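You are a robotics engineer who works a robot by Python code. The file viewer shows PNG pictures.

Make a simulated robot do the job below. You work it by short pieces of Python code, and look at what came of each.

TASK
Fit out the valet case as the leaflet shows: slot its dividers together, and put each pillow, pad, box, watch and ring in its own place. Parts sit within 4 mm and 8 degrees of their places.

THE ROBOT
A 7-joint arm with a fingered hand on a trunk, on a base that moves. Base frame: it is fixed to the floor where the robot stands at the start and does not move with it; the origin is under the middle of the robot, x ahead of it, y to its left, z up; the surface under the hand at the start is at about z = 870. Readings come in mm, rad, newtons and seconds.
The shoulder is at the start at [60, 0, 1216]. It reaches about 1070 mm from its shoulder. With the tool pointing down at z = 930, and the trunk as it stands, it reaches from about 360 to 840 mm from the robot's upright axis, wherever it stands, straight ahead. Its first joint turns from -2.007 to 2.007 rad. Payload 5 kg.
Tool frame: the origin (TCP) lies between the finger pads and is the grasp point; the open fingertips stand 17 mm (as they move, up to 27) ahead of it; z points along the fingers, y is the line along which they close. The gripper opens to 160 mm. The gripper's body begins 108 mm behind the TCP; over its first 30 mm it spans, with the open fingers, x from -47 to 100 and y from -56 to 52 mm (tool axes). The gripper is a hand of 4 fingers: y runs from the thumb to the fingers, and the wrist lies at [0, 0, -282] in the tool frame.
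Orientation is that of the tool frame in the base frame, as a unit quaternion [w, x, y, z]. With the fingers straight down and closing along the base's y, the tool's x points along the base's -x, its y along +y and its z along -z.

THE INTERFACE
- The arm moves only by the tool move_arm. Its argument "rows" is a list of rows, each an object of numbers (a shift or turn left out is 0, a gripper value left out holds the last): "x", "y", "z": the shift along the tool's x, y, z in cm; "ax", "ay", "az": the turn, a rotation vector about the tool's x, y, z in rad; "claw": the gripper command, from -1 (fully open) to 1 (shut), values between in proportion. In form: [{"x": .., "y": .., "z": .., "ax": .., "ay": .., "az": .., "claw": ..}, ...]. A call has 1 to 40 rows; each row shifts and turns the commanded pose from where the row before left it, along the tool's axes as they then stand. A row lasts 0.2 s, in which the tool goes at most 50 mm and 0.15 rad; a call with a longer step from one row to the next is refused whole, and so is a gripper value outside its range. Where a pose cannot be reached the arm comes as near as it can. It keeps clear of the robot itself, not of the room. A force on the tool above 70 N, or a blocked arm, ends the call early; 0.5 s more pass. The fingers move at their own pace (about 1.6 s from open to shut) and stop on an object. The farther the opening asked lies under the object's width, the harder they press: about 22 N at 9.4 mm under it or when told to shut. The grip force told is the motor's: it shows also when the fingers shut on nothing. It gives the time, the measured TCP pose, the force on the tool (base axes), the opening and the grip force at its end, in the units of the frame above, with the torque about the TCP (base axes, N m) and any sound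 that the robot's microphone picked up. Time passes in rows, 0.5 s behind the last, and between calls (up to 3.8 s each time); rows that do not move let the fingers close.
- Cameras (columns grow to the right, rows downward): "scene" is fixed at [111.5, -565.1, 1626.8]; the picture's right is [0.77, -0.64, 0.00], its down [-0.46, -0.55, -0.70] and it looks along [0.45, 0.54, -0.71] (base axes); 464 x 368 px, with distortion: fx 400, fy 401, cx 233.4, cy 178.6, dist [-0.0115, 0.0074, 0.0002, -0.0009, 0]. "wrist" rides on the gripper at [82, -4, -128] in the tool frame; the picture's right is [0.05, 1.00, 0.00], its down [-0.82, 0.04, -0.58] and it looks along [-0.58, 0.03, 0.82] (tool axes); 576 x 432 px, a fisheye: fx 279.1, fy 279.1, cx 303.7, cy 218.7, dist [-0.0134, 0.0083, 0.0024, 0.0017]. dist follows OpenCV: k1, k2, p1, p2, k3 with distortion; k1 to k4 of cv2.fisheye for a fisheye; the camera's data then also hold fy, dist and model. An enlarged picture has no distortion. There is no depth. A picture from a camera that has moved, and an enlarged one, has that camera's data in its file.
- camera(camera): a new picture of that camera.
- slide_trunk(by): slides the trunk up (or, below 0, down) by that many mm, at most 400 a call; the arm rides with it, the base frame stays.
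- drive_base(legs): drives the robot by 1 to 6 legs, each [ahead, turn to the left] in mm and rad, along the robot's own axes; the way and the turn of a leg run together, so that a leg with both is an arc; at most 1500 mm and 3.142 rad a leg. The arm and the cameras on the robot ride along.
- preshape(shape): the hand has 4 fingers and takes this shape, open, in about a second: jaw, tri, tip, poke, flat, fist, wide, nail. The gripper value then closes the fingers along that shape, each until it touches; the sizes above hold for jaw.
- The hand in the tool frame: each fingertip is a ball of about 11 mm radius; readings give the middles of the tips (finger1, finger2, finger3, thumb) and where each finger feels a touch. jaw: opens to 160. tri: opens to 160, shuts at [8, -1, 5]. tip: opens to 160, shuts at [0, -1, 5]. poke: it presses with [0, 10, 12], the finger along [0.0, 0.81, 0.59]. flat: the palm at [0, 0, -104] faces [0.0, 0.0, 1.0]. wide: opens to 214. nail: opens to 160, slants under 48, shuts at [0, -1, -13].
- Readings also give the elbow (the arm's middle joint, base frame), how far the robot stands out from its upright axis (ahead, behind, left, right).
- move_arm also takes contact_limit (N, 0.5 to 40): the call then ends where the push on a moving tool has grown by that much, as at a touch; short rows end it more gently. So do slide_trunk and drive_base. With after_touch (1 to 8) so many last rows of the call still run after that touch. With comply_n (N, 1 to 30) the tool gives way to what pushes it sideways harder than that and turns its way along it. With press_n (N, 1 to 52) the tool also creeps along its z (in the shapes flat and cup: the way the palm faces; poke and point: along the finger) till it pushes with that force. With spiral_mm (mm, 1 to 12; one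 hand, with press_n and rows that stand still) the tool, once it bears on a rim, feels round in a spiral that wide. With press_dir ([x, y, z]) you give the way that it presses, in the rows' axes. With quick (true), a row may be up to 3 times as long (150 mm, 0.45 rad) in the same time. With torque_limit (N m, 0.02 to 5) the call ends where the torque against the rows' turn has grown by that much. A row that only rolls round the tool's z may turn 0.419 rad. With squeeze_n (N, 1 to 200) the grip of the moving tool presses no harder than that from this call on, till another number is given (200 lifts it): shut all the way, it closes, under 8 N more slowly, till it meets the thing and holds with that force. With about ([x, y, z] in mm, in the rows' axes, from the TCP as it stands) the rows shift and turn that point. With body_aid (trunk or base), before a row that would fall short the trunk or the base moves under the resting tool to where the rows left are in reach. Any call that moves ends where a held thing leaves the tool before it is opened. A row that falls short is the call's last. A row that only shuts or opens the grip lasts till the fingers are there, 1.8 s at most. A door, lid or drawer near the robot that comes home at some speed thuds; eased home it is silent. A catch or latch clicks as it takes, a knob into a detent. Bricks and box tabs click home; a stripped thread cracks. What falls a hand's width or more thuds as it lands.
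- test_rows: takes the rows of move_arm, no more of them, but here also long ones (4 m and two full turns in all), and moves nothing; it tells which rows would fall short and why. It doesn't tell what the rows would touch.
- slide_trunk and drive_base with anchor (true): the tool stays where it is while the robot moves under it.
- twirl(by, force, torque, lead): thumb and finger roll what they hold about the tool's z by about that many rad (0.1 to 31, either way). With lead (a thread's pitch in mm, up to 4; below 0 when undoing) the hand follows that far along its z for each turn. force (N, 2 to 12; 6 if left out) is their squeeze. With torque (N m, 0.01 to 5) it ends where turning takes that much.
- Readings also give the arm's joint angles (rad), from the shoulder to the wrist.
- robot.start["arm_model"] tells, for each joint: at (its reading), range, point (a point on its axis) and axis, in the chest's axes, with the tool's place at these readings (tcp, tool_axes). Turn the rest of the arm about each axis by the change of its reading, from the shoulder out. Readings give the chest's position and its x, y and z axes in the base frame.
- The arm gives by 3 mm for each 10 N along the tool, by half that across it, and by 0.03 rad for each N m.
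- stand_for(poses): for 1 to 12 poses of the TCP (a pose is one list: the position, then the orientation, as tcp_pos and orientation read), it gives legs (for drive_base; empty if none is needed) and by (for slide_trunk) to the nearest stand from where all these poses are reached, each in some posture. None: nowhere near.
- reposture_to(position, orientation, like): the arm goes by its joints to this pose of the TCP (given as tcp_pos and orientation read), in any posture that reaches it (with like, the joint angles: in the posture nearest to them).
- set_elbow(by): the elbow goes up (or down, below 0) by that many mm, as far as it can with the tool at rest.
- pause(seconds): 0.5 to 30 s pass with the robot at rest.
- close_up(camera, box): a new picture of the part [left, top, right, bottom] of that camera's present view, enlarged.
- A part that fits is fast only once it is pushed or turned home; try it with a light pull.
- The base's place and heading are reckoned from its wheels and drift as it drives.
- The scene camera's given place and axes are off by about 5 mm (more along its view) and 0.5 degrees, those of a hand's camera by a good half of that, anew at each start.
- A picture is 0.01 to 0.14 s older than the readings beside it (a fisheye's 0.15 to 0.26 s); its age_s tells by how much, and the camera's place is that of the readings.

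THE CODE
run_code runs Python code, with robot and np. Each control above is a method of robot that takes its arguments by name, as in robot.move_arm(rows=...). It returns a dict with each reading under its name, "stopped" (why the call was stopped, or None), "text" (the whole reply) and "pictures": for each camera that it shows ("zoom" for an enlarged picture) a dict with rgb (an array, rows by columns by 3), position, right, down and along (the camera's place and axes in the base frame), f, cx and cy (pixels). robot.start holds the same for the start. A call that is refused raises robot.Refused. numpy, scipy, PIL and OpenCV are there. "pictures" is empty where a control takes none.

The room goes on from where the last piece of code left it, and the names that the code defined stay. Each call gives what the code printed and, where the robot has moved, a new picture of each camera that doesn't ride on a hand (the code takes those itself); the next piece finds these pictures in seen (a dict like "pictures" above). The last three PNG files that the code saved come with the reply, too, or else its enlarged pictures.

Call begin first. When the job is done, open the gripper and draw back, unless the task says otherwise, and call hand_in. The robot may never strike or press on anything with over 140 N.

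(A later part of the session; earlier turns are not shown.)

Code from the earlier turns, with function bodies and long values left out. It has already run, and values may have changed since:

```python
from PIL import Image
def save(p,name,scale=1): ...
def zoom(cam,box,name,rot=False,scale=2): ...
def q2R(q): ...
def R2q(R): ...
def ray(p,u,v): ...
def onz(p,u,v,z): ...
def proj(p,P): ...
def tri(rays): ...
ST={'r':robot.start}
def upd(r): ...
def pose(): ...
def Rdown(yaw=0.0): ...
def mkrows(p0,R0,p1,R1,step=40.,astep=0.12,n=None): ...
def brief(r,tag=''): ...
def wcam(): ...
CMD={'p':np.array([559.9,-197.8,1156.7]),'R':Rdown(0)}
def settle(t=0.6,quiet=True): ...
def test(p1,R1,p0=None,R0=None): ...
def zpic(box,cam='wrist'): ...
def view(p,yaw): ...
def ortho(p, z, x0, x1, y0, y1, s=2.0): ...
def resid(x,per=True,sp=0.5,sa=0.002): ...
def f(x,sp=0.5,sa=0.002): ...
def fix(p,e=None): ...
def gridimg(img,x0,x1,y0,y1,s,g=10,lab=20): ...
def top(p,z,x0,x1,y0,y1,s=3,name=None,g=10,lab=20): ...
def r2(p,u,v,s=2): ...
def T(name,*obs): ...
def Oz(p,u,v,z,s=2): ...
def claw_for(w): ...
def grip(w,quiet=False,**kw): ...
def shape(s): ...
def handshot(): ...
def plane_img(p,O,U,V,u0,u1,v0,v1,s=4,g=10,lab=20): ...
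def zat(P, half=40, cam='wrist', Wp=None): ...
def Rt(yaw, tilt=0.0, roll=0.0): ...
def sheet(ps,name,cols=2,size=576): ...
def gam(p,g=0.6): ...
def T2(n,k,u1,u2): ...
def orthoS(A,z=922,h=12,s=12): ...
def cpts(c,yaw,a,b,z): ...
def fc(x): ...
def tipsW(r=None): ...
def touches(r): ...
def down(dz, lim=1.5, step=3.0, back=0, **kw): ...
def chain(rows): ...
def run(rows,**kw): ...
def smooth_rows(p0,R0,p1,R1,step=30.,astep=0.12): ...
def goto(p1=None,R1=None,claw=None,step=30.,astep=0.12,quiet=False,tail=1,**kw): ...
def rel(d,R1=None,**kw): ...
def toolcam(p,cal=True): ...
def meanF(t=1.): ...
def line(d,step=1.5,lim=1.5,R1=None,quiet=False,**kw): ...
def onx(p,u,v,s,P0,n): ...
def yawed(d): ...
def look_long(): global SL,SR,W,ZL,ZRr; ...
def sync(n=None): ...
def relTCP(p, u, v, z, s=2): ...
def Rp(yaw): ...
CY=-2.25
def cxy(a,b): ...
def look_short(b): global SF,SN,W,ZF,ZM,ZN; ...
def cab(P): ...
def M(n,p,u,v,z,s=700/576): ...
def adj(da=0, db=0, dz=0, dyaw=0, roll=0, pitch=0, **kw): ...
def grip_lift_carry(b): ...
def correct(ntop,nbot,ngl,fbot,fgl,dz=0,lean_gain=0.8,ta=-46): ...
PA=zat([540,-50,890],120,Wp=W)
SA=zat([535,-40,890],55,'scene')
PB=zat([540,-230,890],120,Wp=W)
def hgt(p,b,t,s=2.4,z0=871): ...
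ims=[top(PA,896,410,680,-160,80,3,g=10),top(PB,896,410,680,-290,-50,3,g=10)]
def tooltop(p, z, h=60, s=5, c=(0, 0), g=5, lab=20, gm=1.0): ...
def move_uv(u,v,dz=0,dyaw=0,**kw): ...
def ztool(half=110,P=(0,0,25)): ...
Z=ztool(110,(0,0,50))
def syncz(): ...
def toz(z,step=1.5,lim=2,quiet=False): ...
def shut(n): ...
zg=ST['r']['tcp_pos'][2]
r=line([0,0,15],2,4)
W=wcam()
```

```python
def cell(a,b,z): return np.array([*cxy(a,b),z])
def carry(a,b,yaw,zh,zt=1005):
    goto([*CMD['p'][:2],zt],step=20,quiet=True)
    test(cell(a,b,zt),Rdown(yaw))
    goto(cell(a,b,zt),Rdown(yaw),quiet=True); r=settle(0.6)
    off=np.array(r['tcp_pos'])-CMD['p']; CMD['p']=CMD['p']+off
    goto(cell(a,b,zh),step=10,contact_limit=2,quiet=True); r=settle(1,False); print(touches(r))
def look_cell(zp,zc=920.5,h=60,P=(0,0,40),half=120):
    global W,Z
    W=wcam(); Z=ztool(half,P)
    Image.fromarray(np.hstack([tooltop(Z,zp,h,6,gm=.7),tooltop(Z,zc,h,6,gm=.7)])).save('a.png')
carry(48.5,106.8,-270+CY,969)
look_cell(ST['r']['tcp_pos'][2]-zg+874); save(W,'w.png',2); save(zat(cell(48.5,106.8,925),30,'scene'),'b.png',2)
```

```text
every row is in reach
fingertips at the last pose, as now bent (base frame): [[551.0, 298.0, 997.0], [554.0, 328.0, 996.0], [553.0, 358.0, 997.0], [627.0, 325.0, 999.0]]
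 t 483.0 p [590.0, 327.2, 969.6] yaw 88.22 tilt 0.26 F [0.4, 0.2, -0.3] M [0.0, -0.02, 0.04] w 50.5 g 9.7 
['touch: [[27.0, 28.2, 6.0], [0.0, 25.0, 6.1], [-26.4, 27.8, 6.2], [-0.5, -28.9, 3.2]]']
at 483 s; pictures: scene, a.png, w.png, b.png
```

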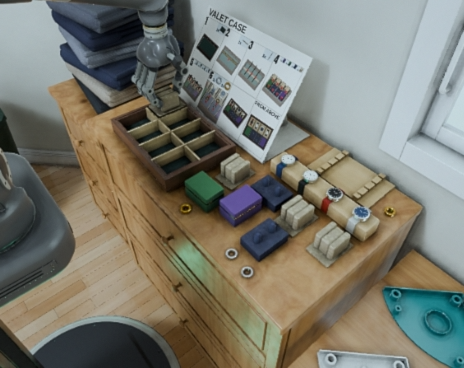

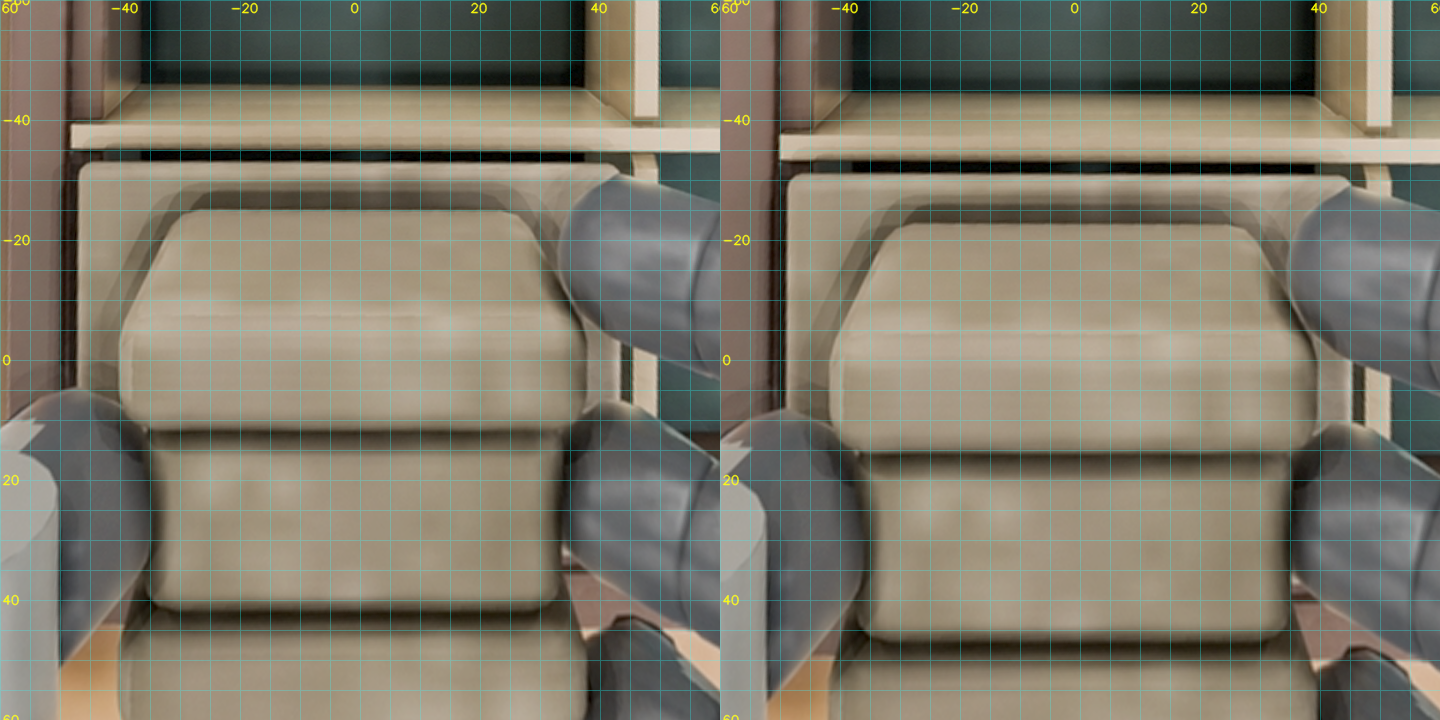

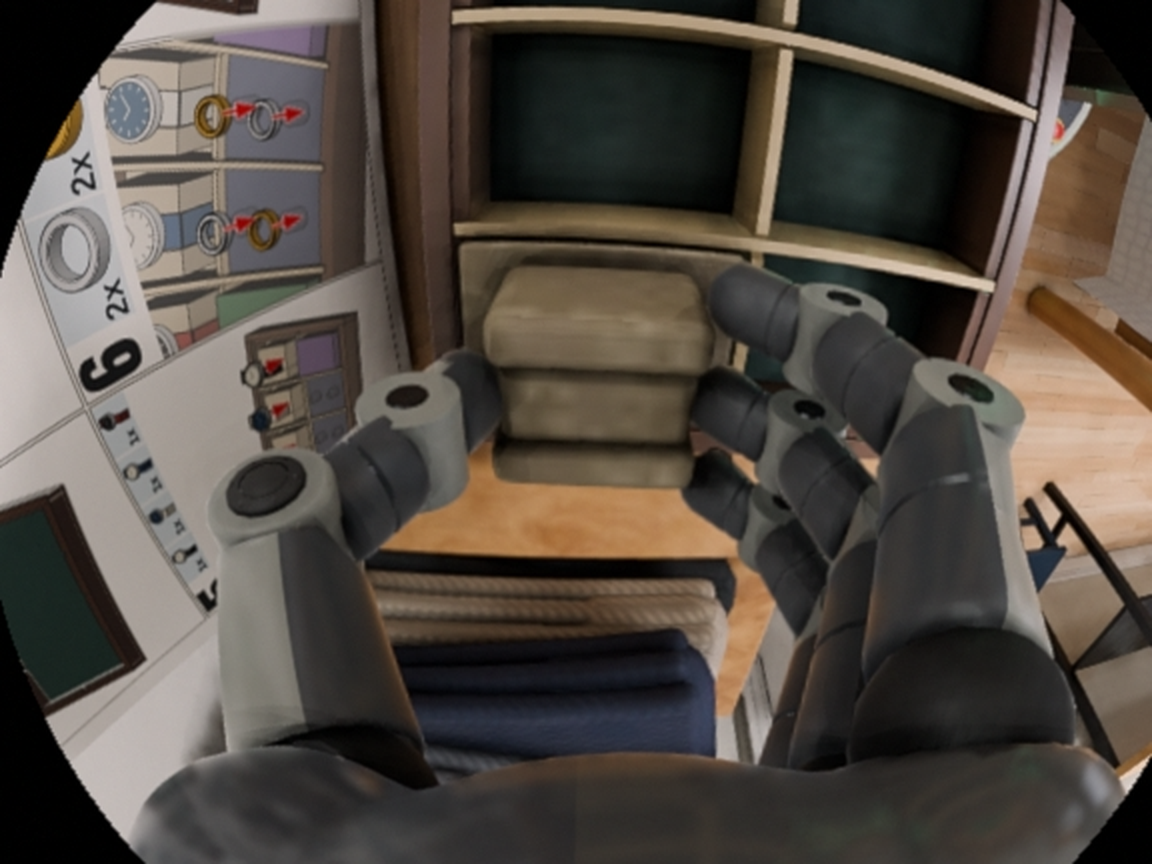

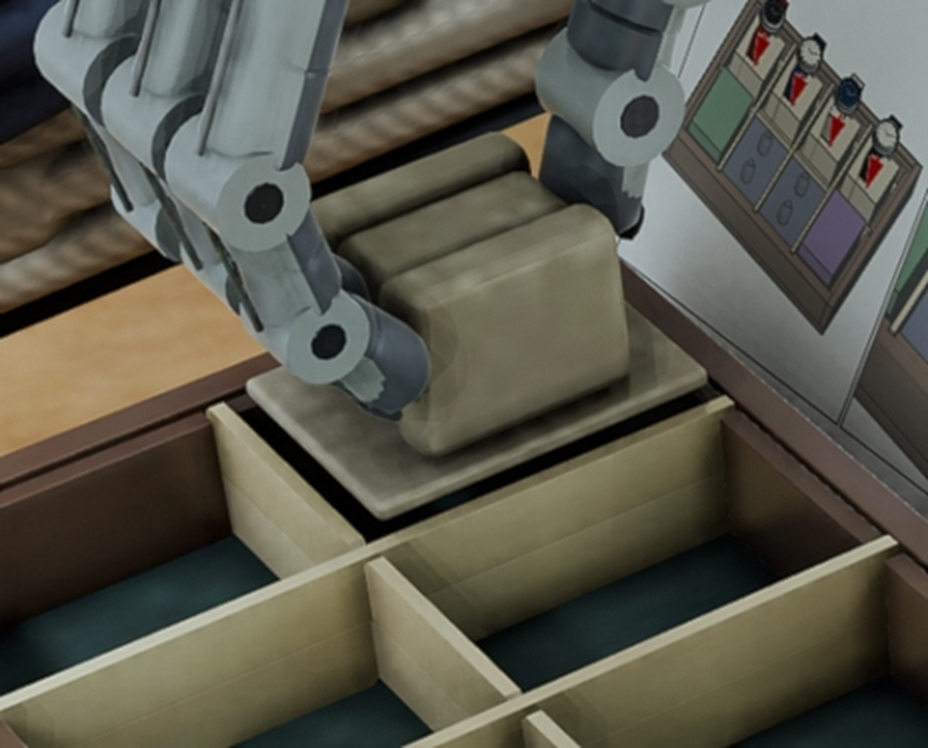

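```python
move_uv(3.1,0.5,-1.5,quiet=True); r=toz(955,1.0,1.5)
if not r['stopped']: r=toz(936.5,1.0,1.5)
print(meanF()); look_cell(ST['r']['tcp_pos'][2]-zg+874); save(zat(cell(48.5,106.8,915),30,'scene'),'b.png',2)
```

```text
t 486.7 p [587.8, 328.5, 955.4] yaw 88.22 tilt 0.26 F [0.3, 0.3, -1.0] M [0.03, 0.01, -0.02] w 50.5 g 10.3 
   ['touch: [[26.5, 27.9, 6.3], [-0.9, 25.8, 6.3], [-26.4, 26.8, 6.0], [-0.2, -29.2, 3.8]]']
 t 491.0 p [586.3, 328.6, 937.7] yaw 88.22 tilt 0.32 F [-0.2, 0.6, 0.4] M [-0.03, 0.03, -0.01] w 50.5 g 10.2 STOP stopped in row 19: the force on the tool changed by as much as was asked; the commanded pose now lies on the row's line, as far along as the tool got
   ['touch: [[29.3, 28.8, 9.5], [0.1, 26.3, 6.2], [-26.4, 27.1, 5.7], [-0.3, -29.1, 4.0]]']
[-0.15  0.    0.67]
at 492 s; pictures: scene, a.png, b.png
```

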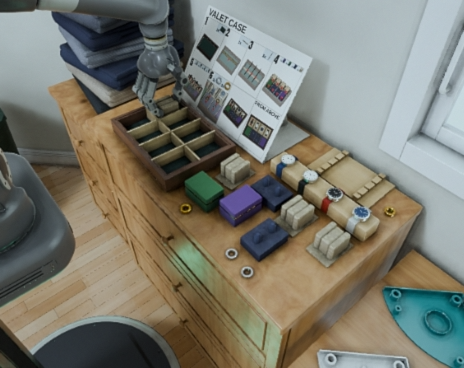

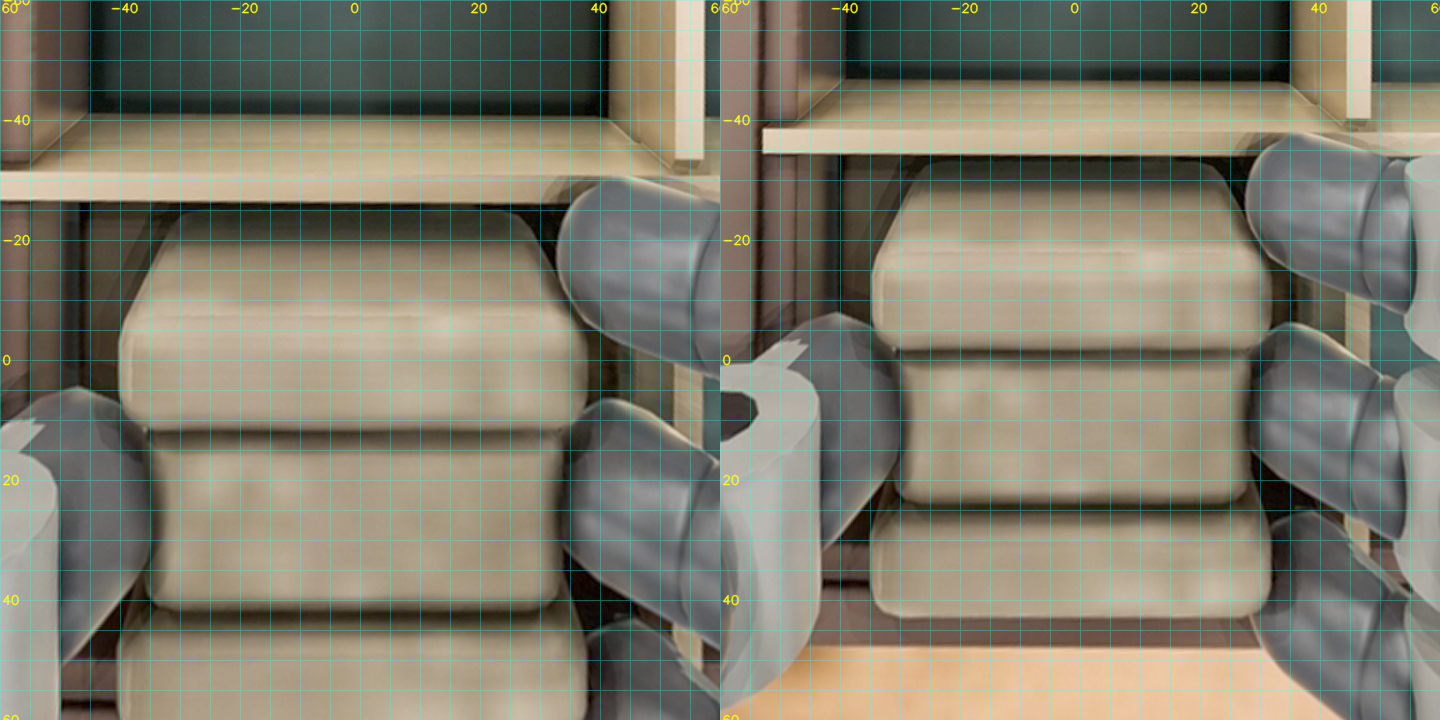

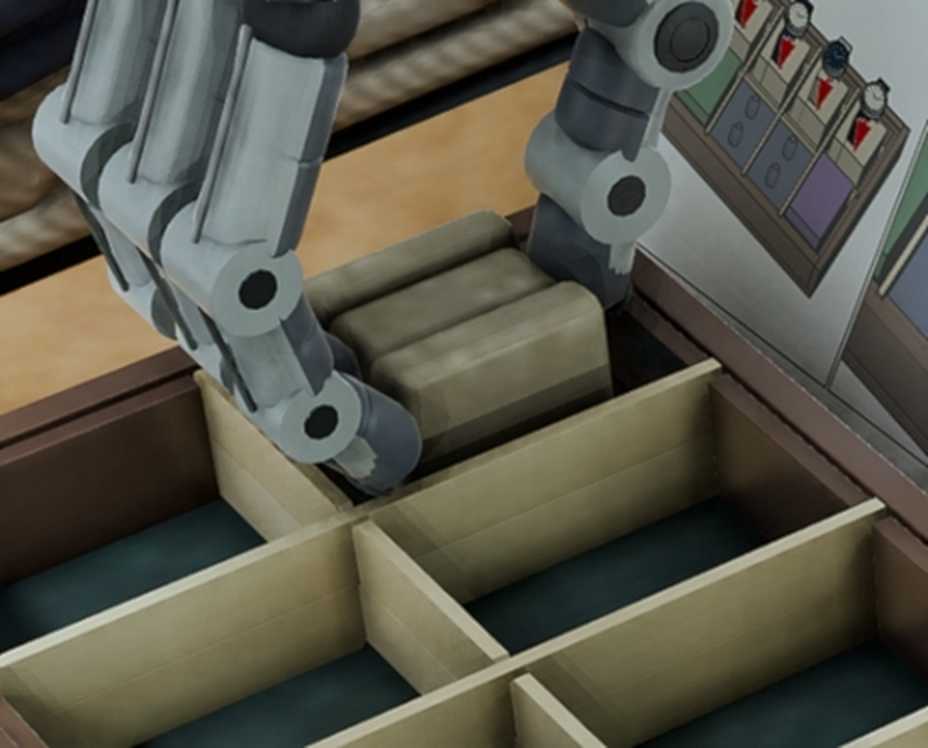

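```python
rel([0,0,0.8],quiet=True); r=grip(61); print(r['text'].split('\n')[-1]); rel([0,0,35],step=10,contact_limit=3); r=settle(0.6)
look_cell(932); save(zat(cell(48.5,106.8,915),30,'scene'),'b.png',2)
```

```text
t 493.8 p [587.9, 327.7, 938.6] yaw 88.22 tilt 0.26 F [-0.2, -0.9, 0.2] M [0.0, 0.0, 0.02] w 59.8 g 0.1 
   tips [[29.7, 41.8, 7.5], [-1.1, 39.4, 5.9], [-30.5, 40.1, 7.5], [0.5, -43.2, 4.3]] []
chest axes: [[1.0, 0.0, -0.0001], [0.0, 1.0, -0.0002], [0.0001, 0.0002, 1.0]]
 t 495.9 p [585.4, 327.0, 974.9] yaw 88.22 tilt 0.26 F [-0.6, 0.7, -1.2] M [-0.03, 0.04, 0.01] w 59.7 g 0.0
at 496 s; pictures: scene, a.png, b.png
```

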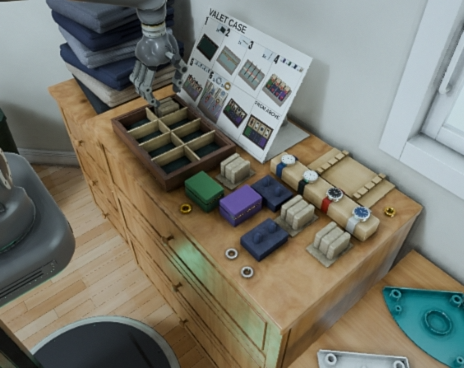

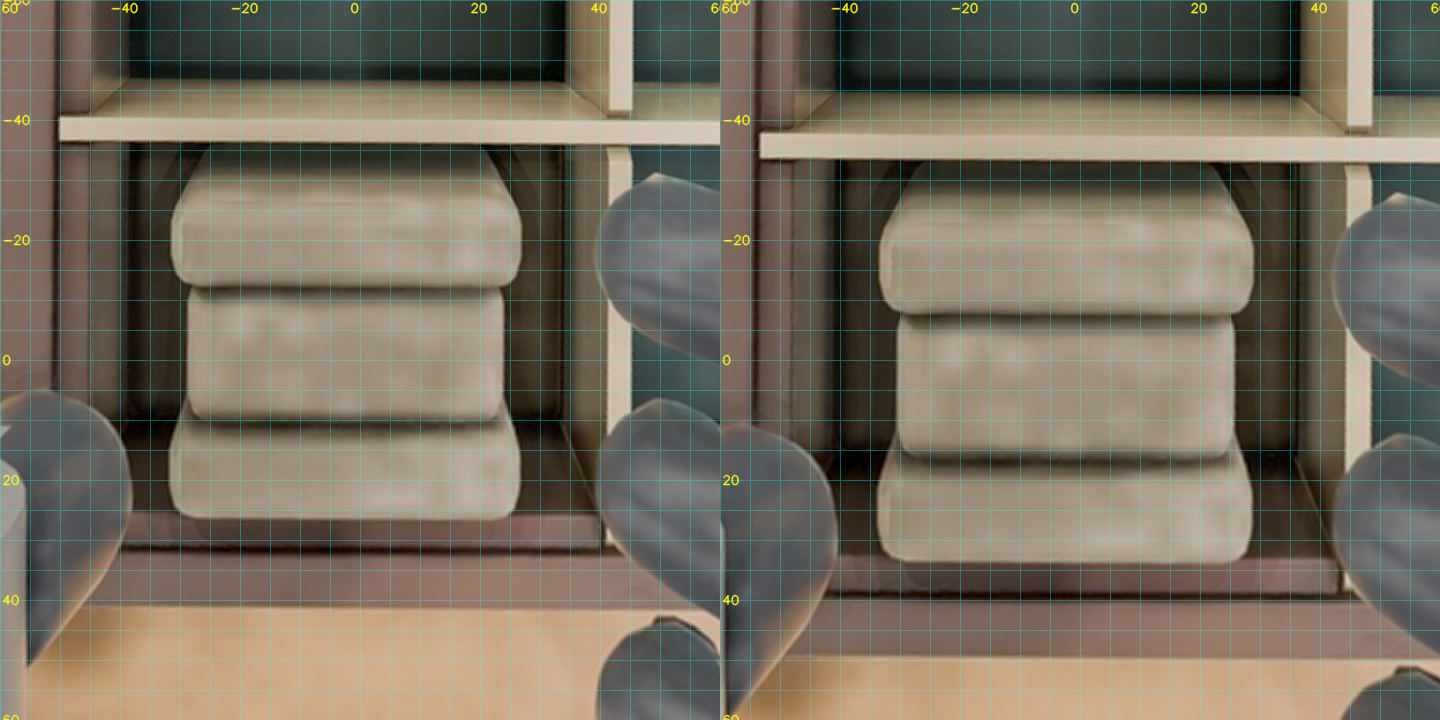

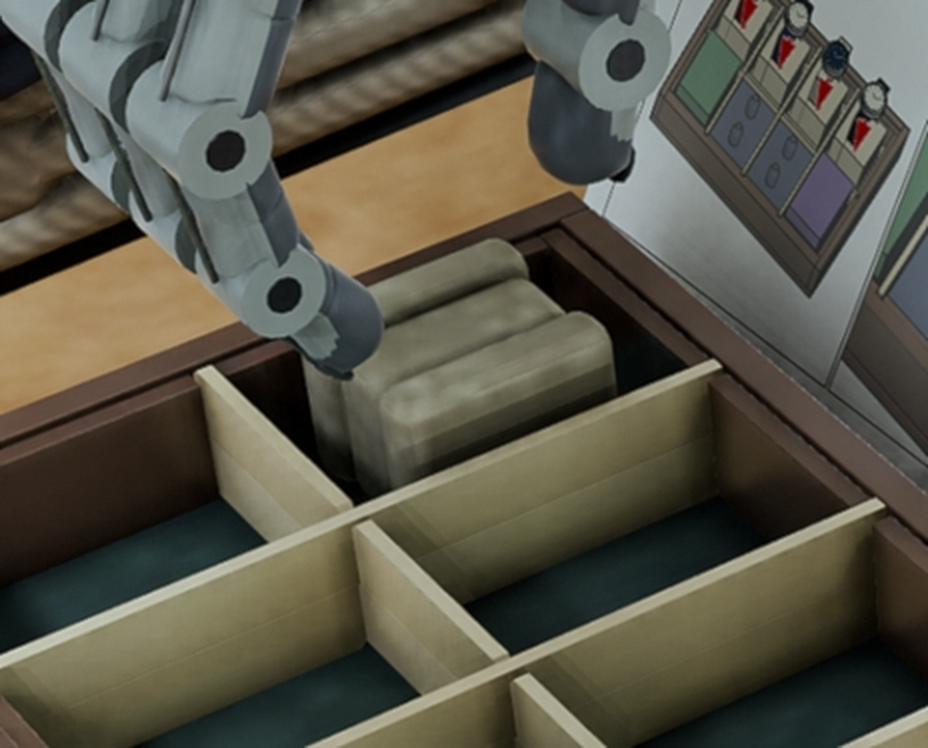

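```python
def approach(x,y,yaw,w,zh=950,zt=1005):
    goto([*CMD['p'][:2],zt],step=25,quiet=True)
    goto([x,y,zt],Rdown(yaw),claw=claw_for(w),quiet=True); r=settle(0.6); CMD['p']=np.array(r['tcp_pos'])
    goto([x,y,zh],step=15,quiet=True,contact_limit=3); r=settle(1,False)
def look_pick(z1,z2,h=60,P=(0,0,50),half=110):
    global W,Z
    W=wcam(); Z=ztool(half,P); Image.fromarray(np.hstack([tooltop(Z,z1,h,6,gm=.8),tooltop(Z,z2,h,6,gm=.8)])).save('a.png')
approach(614,-299.3,-270,63); look_pick(918,874)
```

```text
t 508.8 p [614.2, -297.7, 949.8] yaw 90.32 tilt 0.46 F [-0.3, -0.2, -0.1] M [-0.01, -0.04, 0.0] w 62.1 g 0.1
at 509 s; pictures: scene, a.png
```

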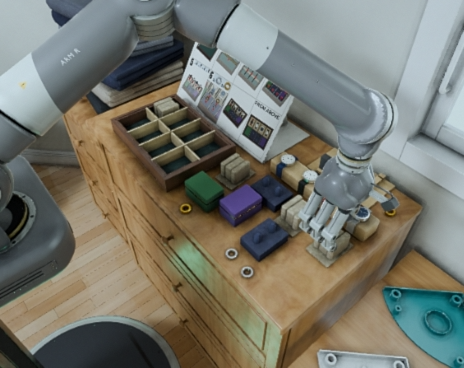

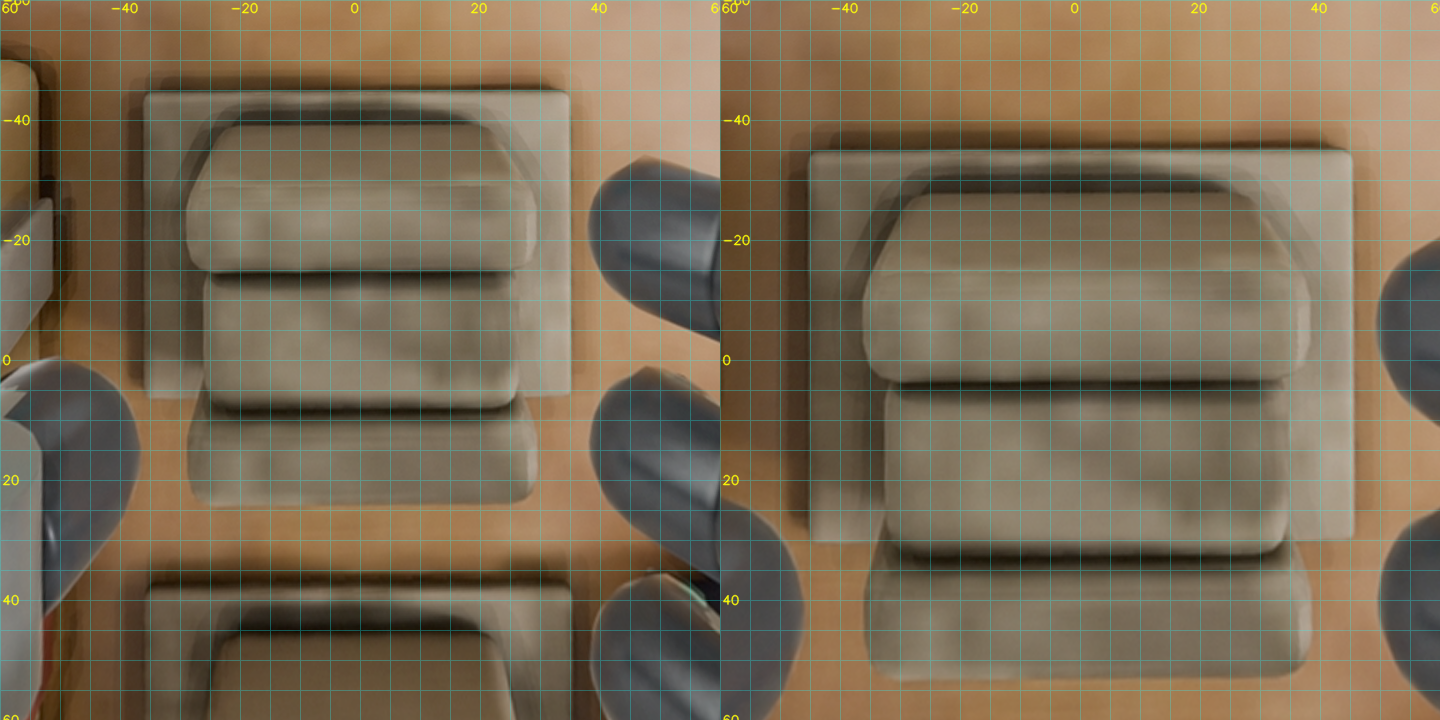

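```python
def pick(u,v,dyaw,z,n=10):
    global zg
    move_uv(u,v,-10,dyaw,quiet=True); r=toz(z,2,2); assert not r['stopped']
    r=shut(n); print(meanF()); zg=ST['r']['tcp_pos'][2]; assert r['width']>5
    r=line([0,0,15],2,4); assert not r['stopped']
pick(0.5,-2.3,0.2,917)
carry(47,35.6,-270+CY,970)
look_cell(ST['r']['tcp_pos'][2]-zg+874)
```

```text
t 512.8 p [612.9, -299.8, 916.1] yaw 90.32 tilt 0.46 F [0.2, -0.3, -1.0] M [0.02, -0.02, 0.02] w 62.1 g 0.1 
   []
 t 514.3 p [612.9, -299.8, 916.2] yaw 90.32 tilt 0.46 F [0.0, -0.4, -0.3] M [0.0, 0.02, 0.03] w 50.8 g 10.2 
   [[29.2, 36.5, 5.5], [-0.5, 33.4, 5.7], [-30.2, 35.5, 6.3], [0.1, -39.1, 4.1]] ['touch: [[27.5, 26.8, 5.9], [-0.2, 24.9, 6.4], [-25.9, 28.5, 6.2], [0.5, -29.0, 3.2]]']
[0.24 0.06 0.18]
 t 517.3 p [613.0, -301.5, 931.3] yaw 90.32 tilt 0.36 F [0.3, -0.7, -0.4] M [0.02, 0.0, 0.02] w 50.8 g 10.6 
   ['touch: [[28.5, 27.6, 5.8], [0.2, 24.7, 6.5], [-26.0, 28.4, 6.3], [0.0, -28.8, 4.1]]']
every row is in reach
fingertips at the last pose, as now bent (base frame): [[546.0, 229.0, 996.0], [549.0, 259.0, 996.0], [548.0, 289.0, 996.0], [622.0, 256.0, 998.0]]
 t 528.4 p [585.9, 255.8, 970.6] yaw 88.06 tilt 0.34 F [-0.4, 0.2, -1.0] M [-0.01, 0.02, -0.03] w 51.2 g 10.4 
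['touch: [[28.6, 26.7, 5.6], [-0.5, 25.9, 6.6], [-26.3, 28.4, 5.3], [-0.2, -28.8, 4.1]]']
at 528 s; pictures: scene, a.png
```

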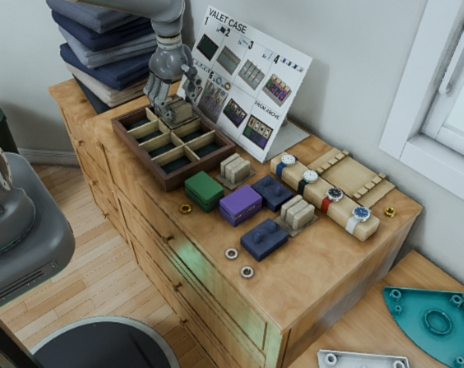

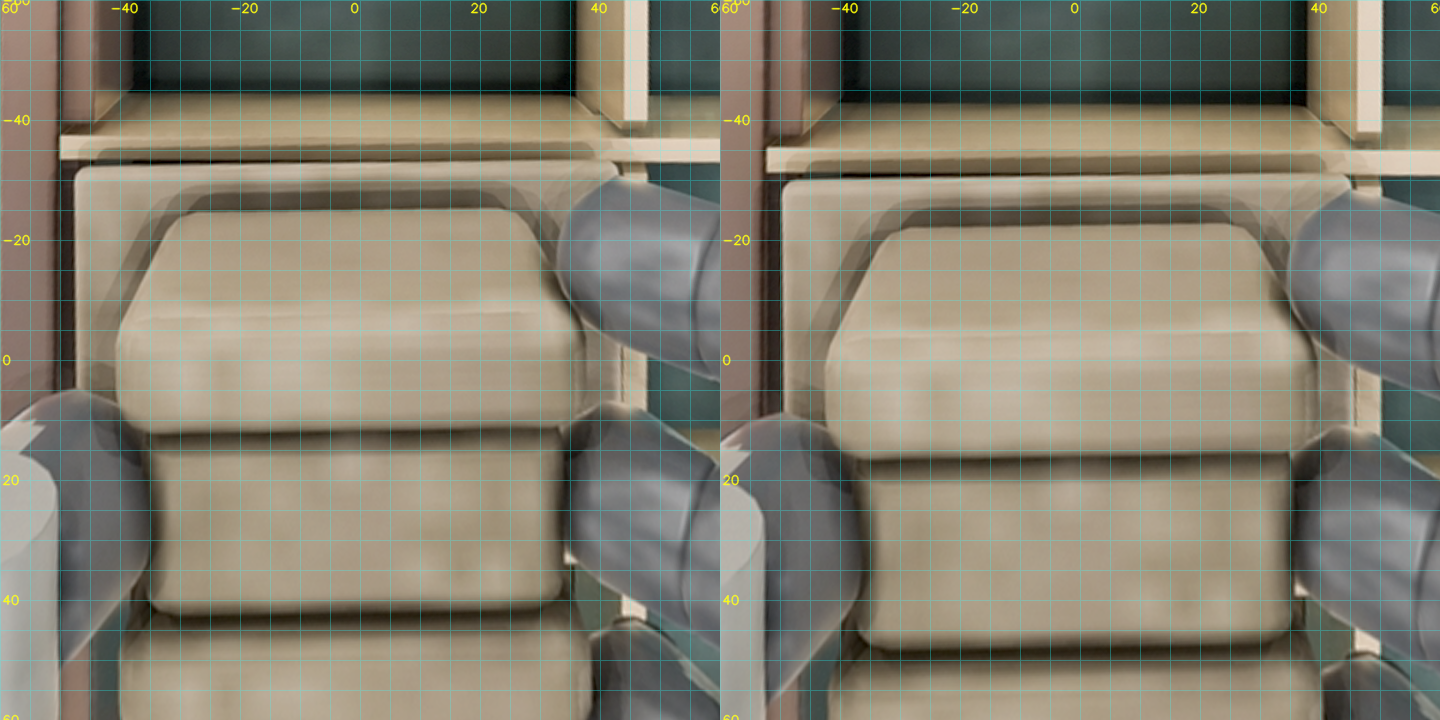

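```python
def place(u,v,dyaw,zmid,zend,wopen,zok):
    move_uv(u,v,-1.5,dyaw,quiet=True); r=toz(zmid,1.0,1.5)
    if r['stopped']: return False
    r=toz(zend,1.0,1.5); print(meanF())
    if ST['r']['tcp_pos'][2]>zok: return False
    if r['stopped']: rel([0,0,0.8],quiet=True)
    r=grip(wopen); rel([0,0,35],step=10,contact_limit=3); settle(0.6); return True
ok=place(1.7,2.1,-1.1,955,938,61,940.5); print(ok)
look_cell(932 if ok else ST['r']['tcp_pos'][2]-zg+874); save(zat(cell(48.5,35.6,915),30,'scene'),'b.png',2)
```

```text
t 532.5 p [583.5, 258.4, 953.9] yaw 87.08 tilt 0.34 F [0.4, -0.3, -0.7] M [0.0, -0.02, -0.01] w 51.3 g 9.4 
   ['touch: [[27.6, 26.8, 6.0], [-0.4, 24.9, 6.0], [-25.4, 27.8, 6.7], [0.2, -28.4, 4.2]]']
 t 536.6 p [582.1, 257.1, 938.2] yaw 87.08 tilt 0.34 F [-0.2, 0.1, -0.3] M [-0.02, -0.02, -0.01] w 51.3 g 10.5 
   ['touch: [[28.0, 27.7, 7.0], [0.1, 25.2, 6.8], [-25.6, 28.0, 5.9], [-0.4, -29.1, 3.7]]']
[-0.23  0.   -0.37]
 t 538.7 p [582.4, 257.5, 938.1] yaw 87.08 tilt 0.23 F [0.0, -0.1, 0.8] M [0.02, 0.02, 0.02] w 58.7 g 0.1 
   tips [[29.5, 39.2, 6.4], [-0.1, 38.9, 7.2], [-30.7, 39.8, 5.5], [-0.1, -42.2, 4.4]] ['touch: [-, -, [-33.7, 39.9, 19.0], -]']
 t 540.7 p [583.0, 258.0, 974.9] yaw 87.08 tilt 0.34 F [0.4, -1.4, -0.2] M [-0.02, 0.0, -0.02] w 60.5 g 0.1 
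True
at 541 s; pictures: scene, a.png, b.png
```

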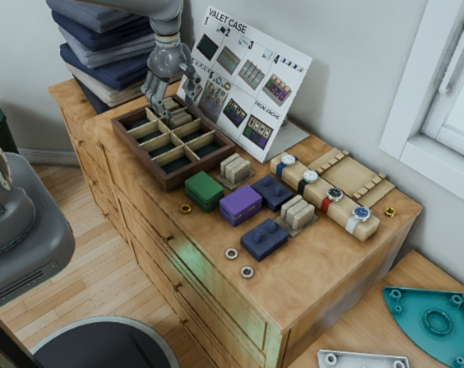

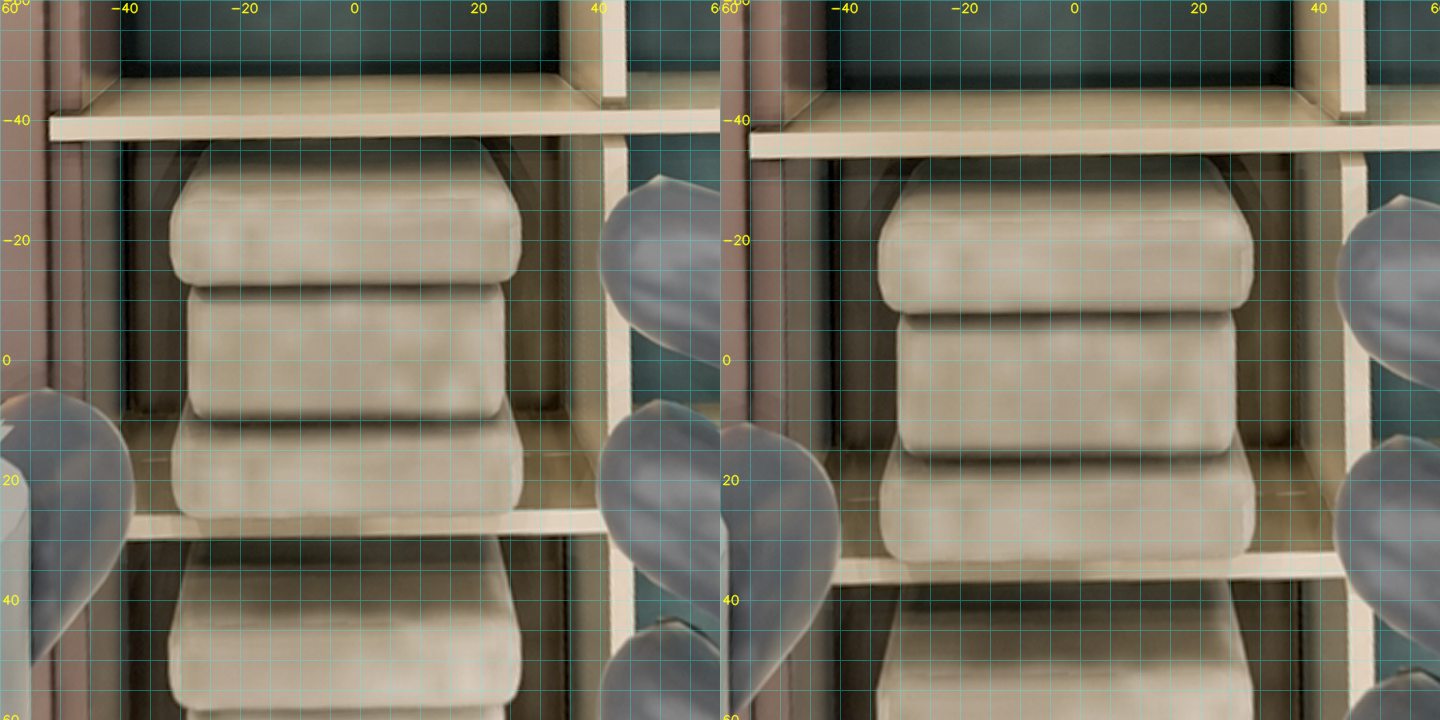

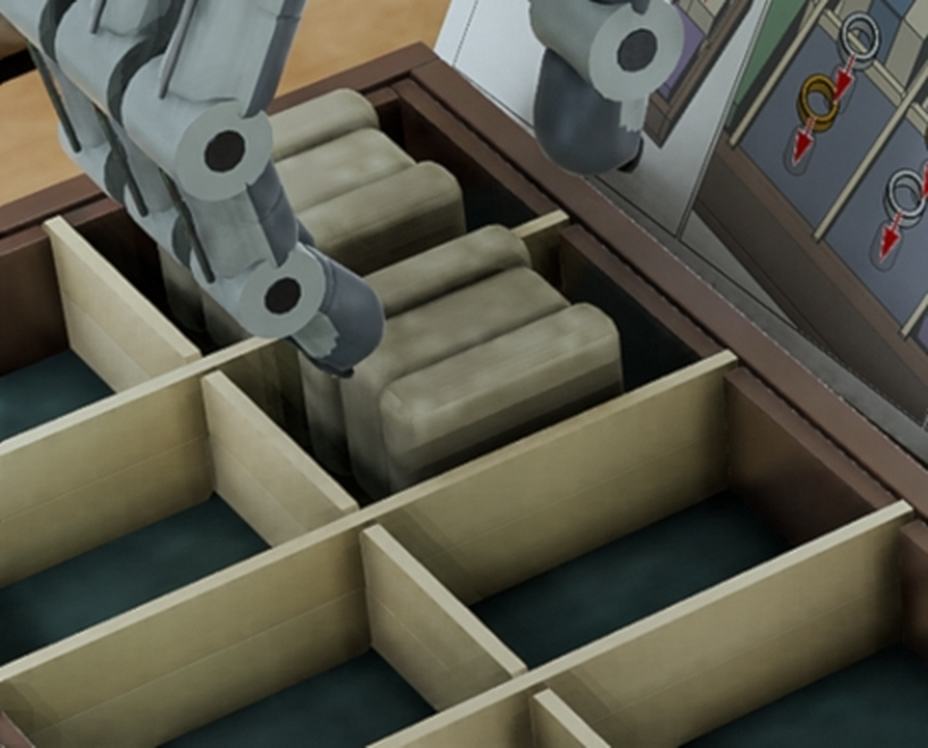

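```python
approach(613.5,-196.5,-270,63,zh=952); look_pick(918,874); save(W,'w.png',2)
```

```text
t 551.5 p [612.0, -197.1, 952.4] yaw 90.32 tilt 0.49 F [0.3, -0.6, -0.6] M [0.03, -0.02, 0.02] w 61.7 g 0.0
at 552 s; pictures: scene, a.png, w.png
```

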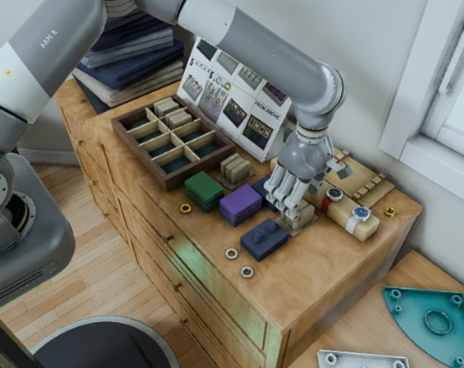

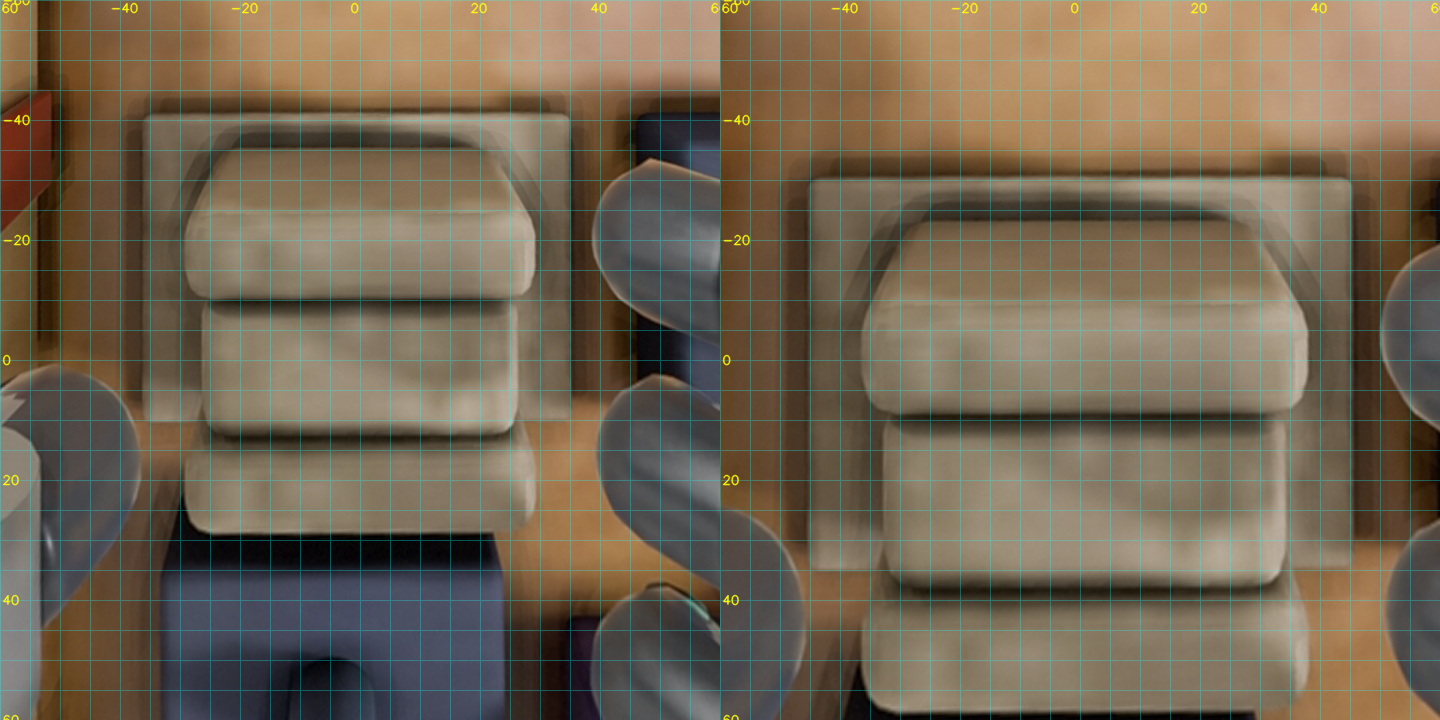

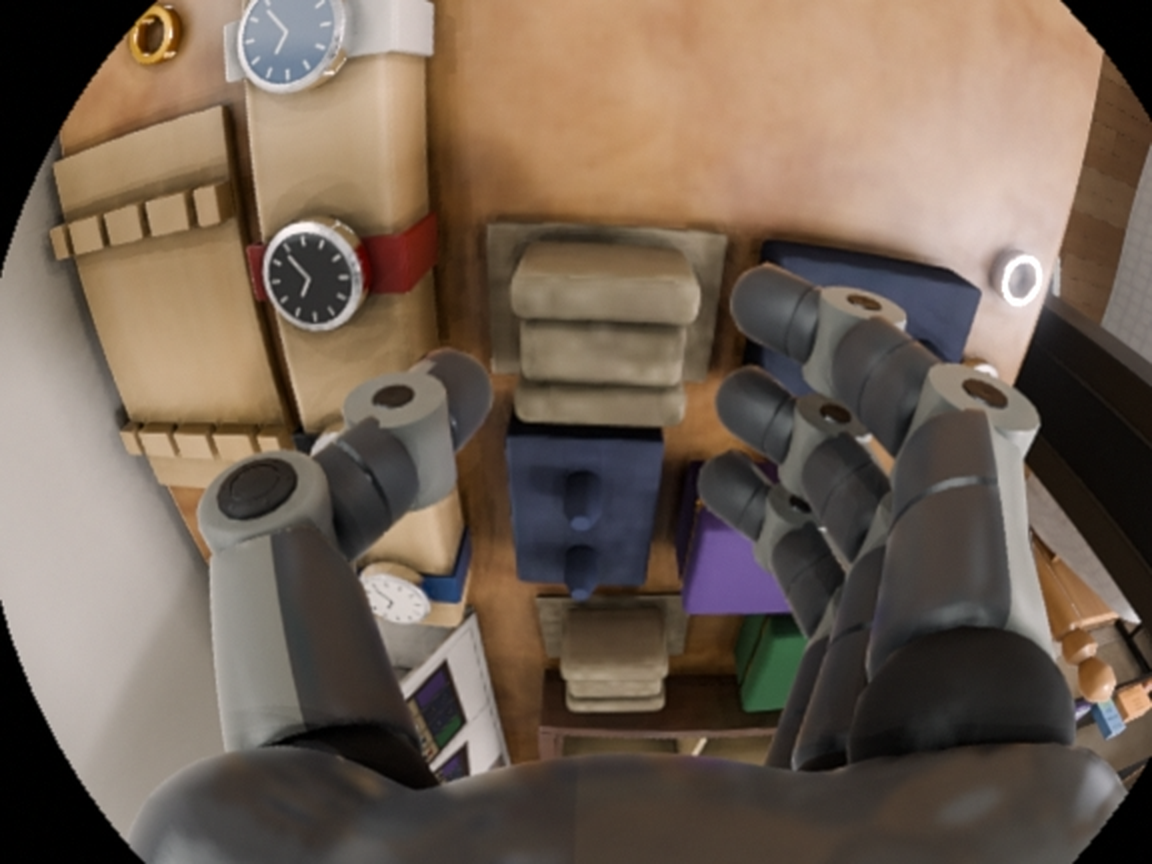

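```python
pick(0.5,2.1,0,917)
carry(45.5,-34.5,-270+CY,970)
look_cell(ST['r']['tcp_pos'][2]-zg+874)
```

```text
t 555.6 p [612.5, -195.3, 918.5] yaw 90.32 tilt 0.49 F [-0.1, 0.2, -0.3] M [-0.02, 0.0, 0.02] w 61.7 g 0.0 
   []
 t 557.0 p [612.4, -195.1, 918.5] yaw 90.32 tilt 0.41 F [-0.4, -1.2, 0.6] M [0.01, 0.03, 0.0] w 50.8 g 10.6 
   [[30.3, 35.6, 5.8], [-0.6, 35.2, 6.0], [-30.2, 36.4, 6.3], [-0.1, -38.1, 4.5]] ['touch: [[28.3, 27.3, 6.6], [0.3, 26.4, 6.9], [-25.8, 28.1, 6.1], [0.4, -28.6, 3.9]]']
[ 0.24  0.25 -0.01]
 t 559.9 p [612.6, -194.5, 932.6] yaw 90.32 tilt 0.41 F [0.0, -0.6, -0.7] M [0.02, -0.01, 0.01] w 50.8 g 10.0 
   ['touch: [[27.8, 27.4, 5.8], [-0.6, 25.7, 5.6], [-26.7, 28.1, 6.0], [0.4, -27.9, 4.2]]']
every row is in reach
fingertips at the last pose, as now bent (base frame): [[541.0, 157.0, 998.0], [543.0, 187.0, 998.0], [543.0, 217.0, 998.0], [616.0, 185.0, 1000.0]]
 t 569.1 p [580.3, 184.4, 971.9] yaw 87.73 tilt 0.26 F [0.5, 0.7, -0.3] M [0.02, -0.01, 0.04] w 50.5 g 10.2 
['touch: [[27.6, 27.3, 6.9], [0.1, 25.7, 6.1], [-25.5, 27.5, 5.8], [0.1, -27.3, 3.7]]']
at 569 s; pictures: scene, a.png
```

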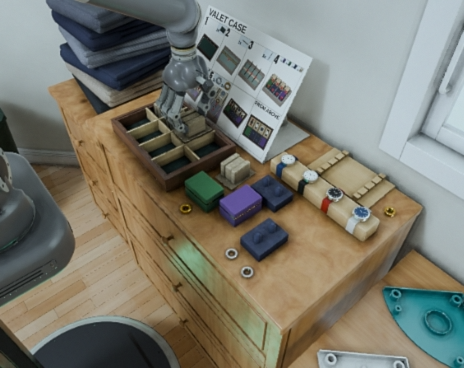

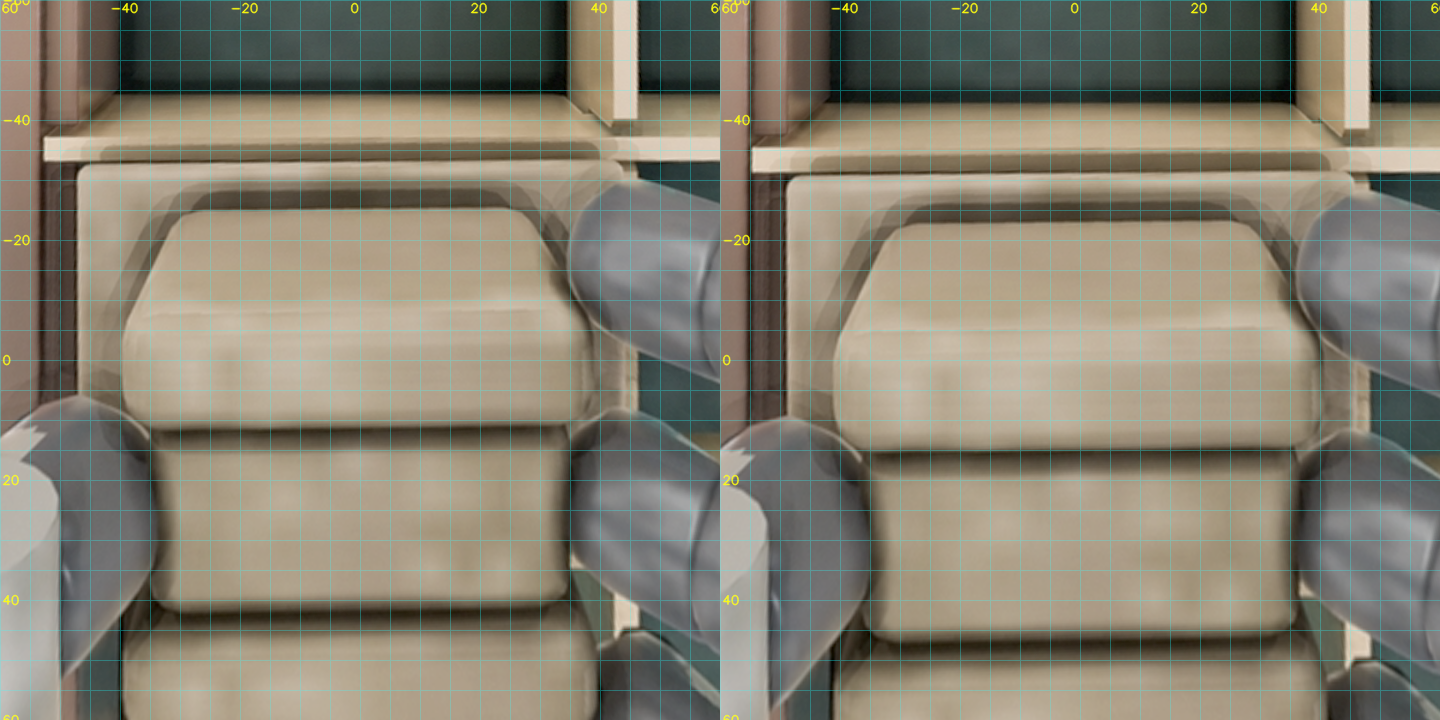

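```python
ok=place(-0.9,2.4,-0.6,955,938.3,61,940.5); print(ok); assert ok
look_cell(932); Image.open('a.png').save('b.png')
approach(594,8,-270+4.3,63,zh=955); look_pick(918,874); save(W,'w.png',2)
```

```text
t 571.3 p [581.8, 188.0, 966.1] yaw 87.24 tilt 0.26 F [0.0, 1.3, 0.7] M [0.04, 0.05, 0.01] w 50.8 g 10.0 STOP stopped in row 6: the force on the tool changed by as much as was asked; the commanded pose now lies on the row's line, as far along as the tool got
   ['touch: [[28.0, 27.9, 6.4], [-0.1, 26.1, 6.6], [-26.0, 28.1, 5.7], [-0.2, -28.2, 4.2]]']
False
Traceback (most recent call last):
  File "code81", line 2, in <module>
    ok=place(-0.9,2.4,-0.6,955,938.3,61,940.5); print(ok); assert ok
                                                                  ^^
AssertionError
at 571 s; pictures: scene
```

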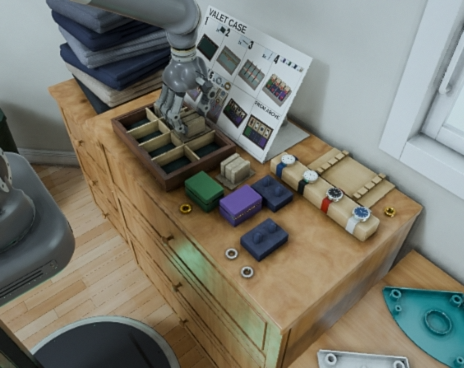

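```python
print(meanF(),ST['r']['tcp_pos'],ST['r']['moment']); look_cell(ST['r']['tcp_pos'][2]-zg+874); save(zat(cell(48.5,-35.6,925),30,'scene'),'b.png',2)
```

```text
[ 0.2  -0.08  1.09] [581.8, 187.9, 966.1] [0.03, 0.05, 0.03]
at 572 s; pictures: scene, a.png, b.png
```

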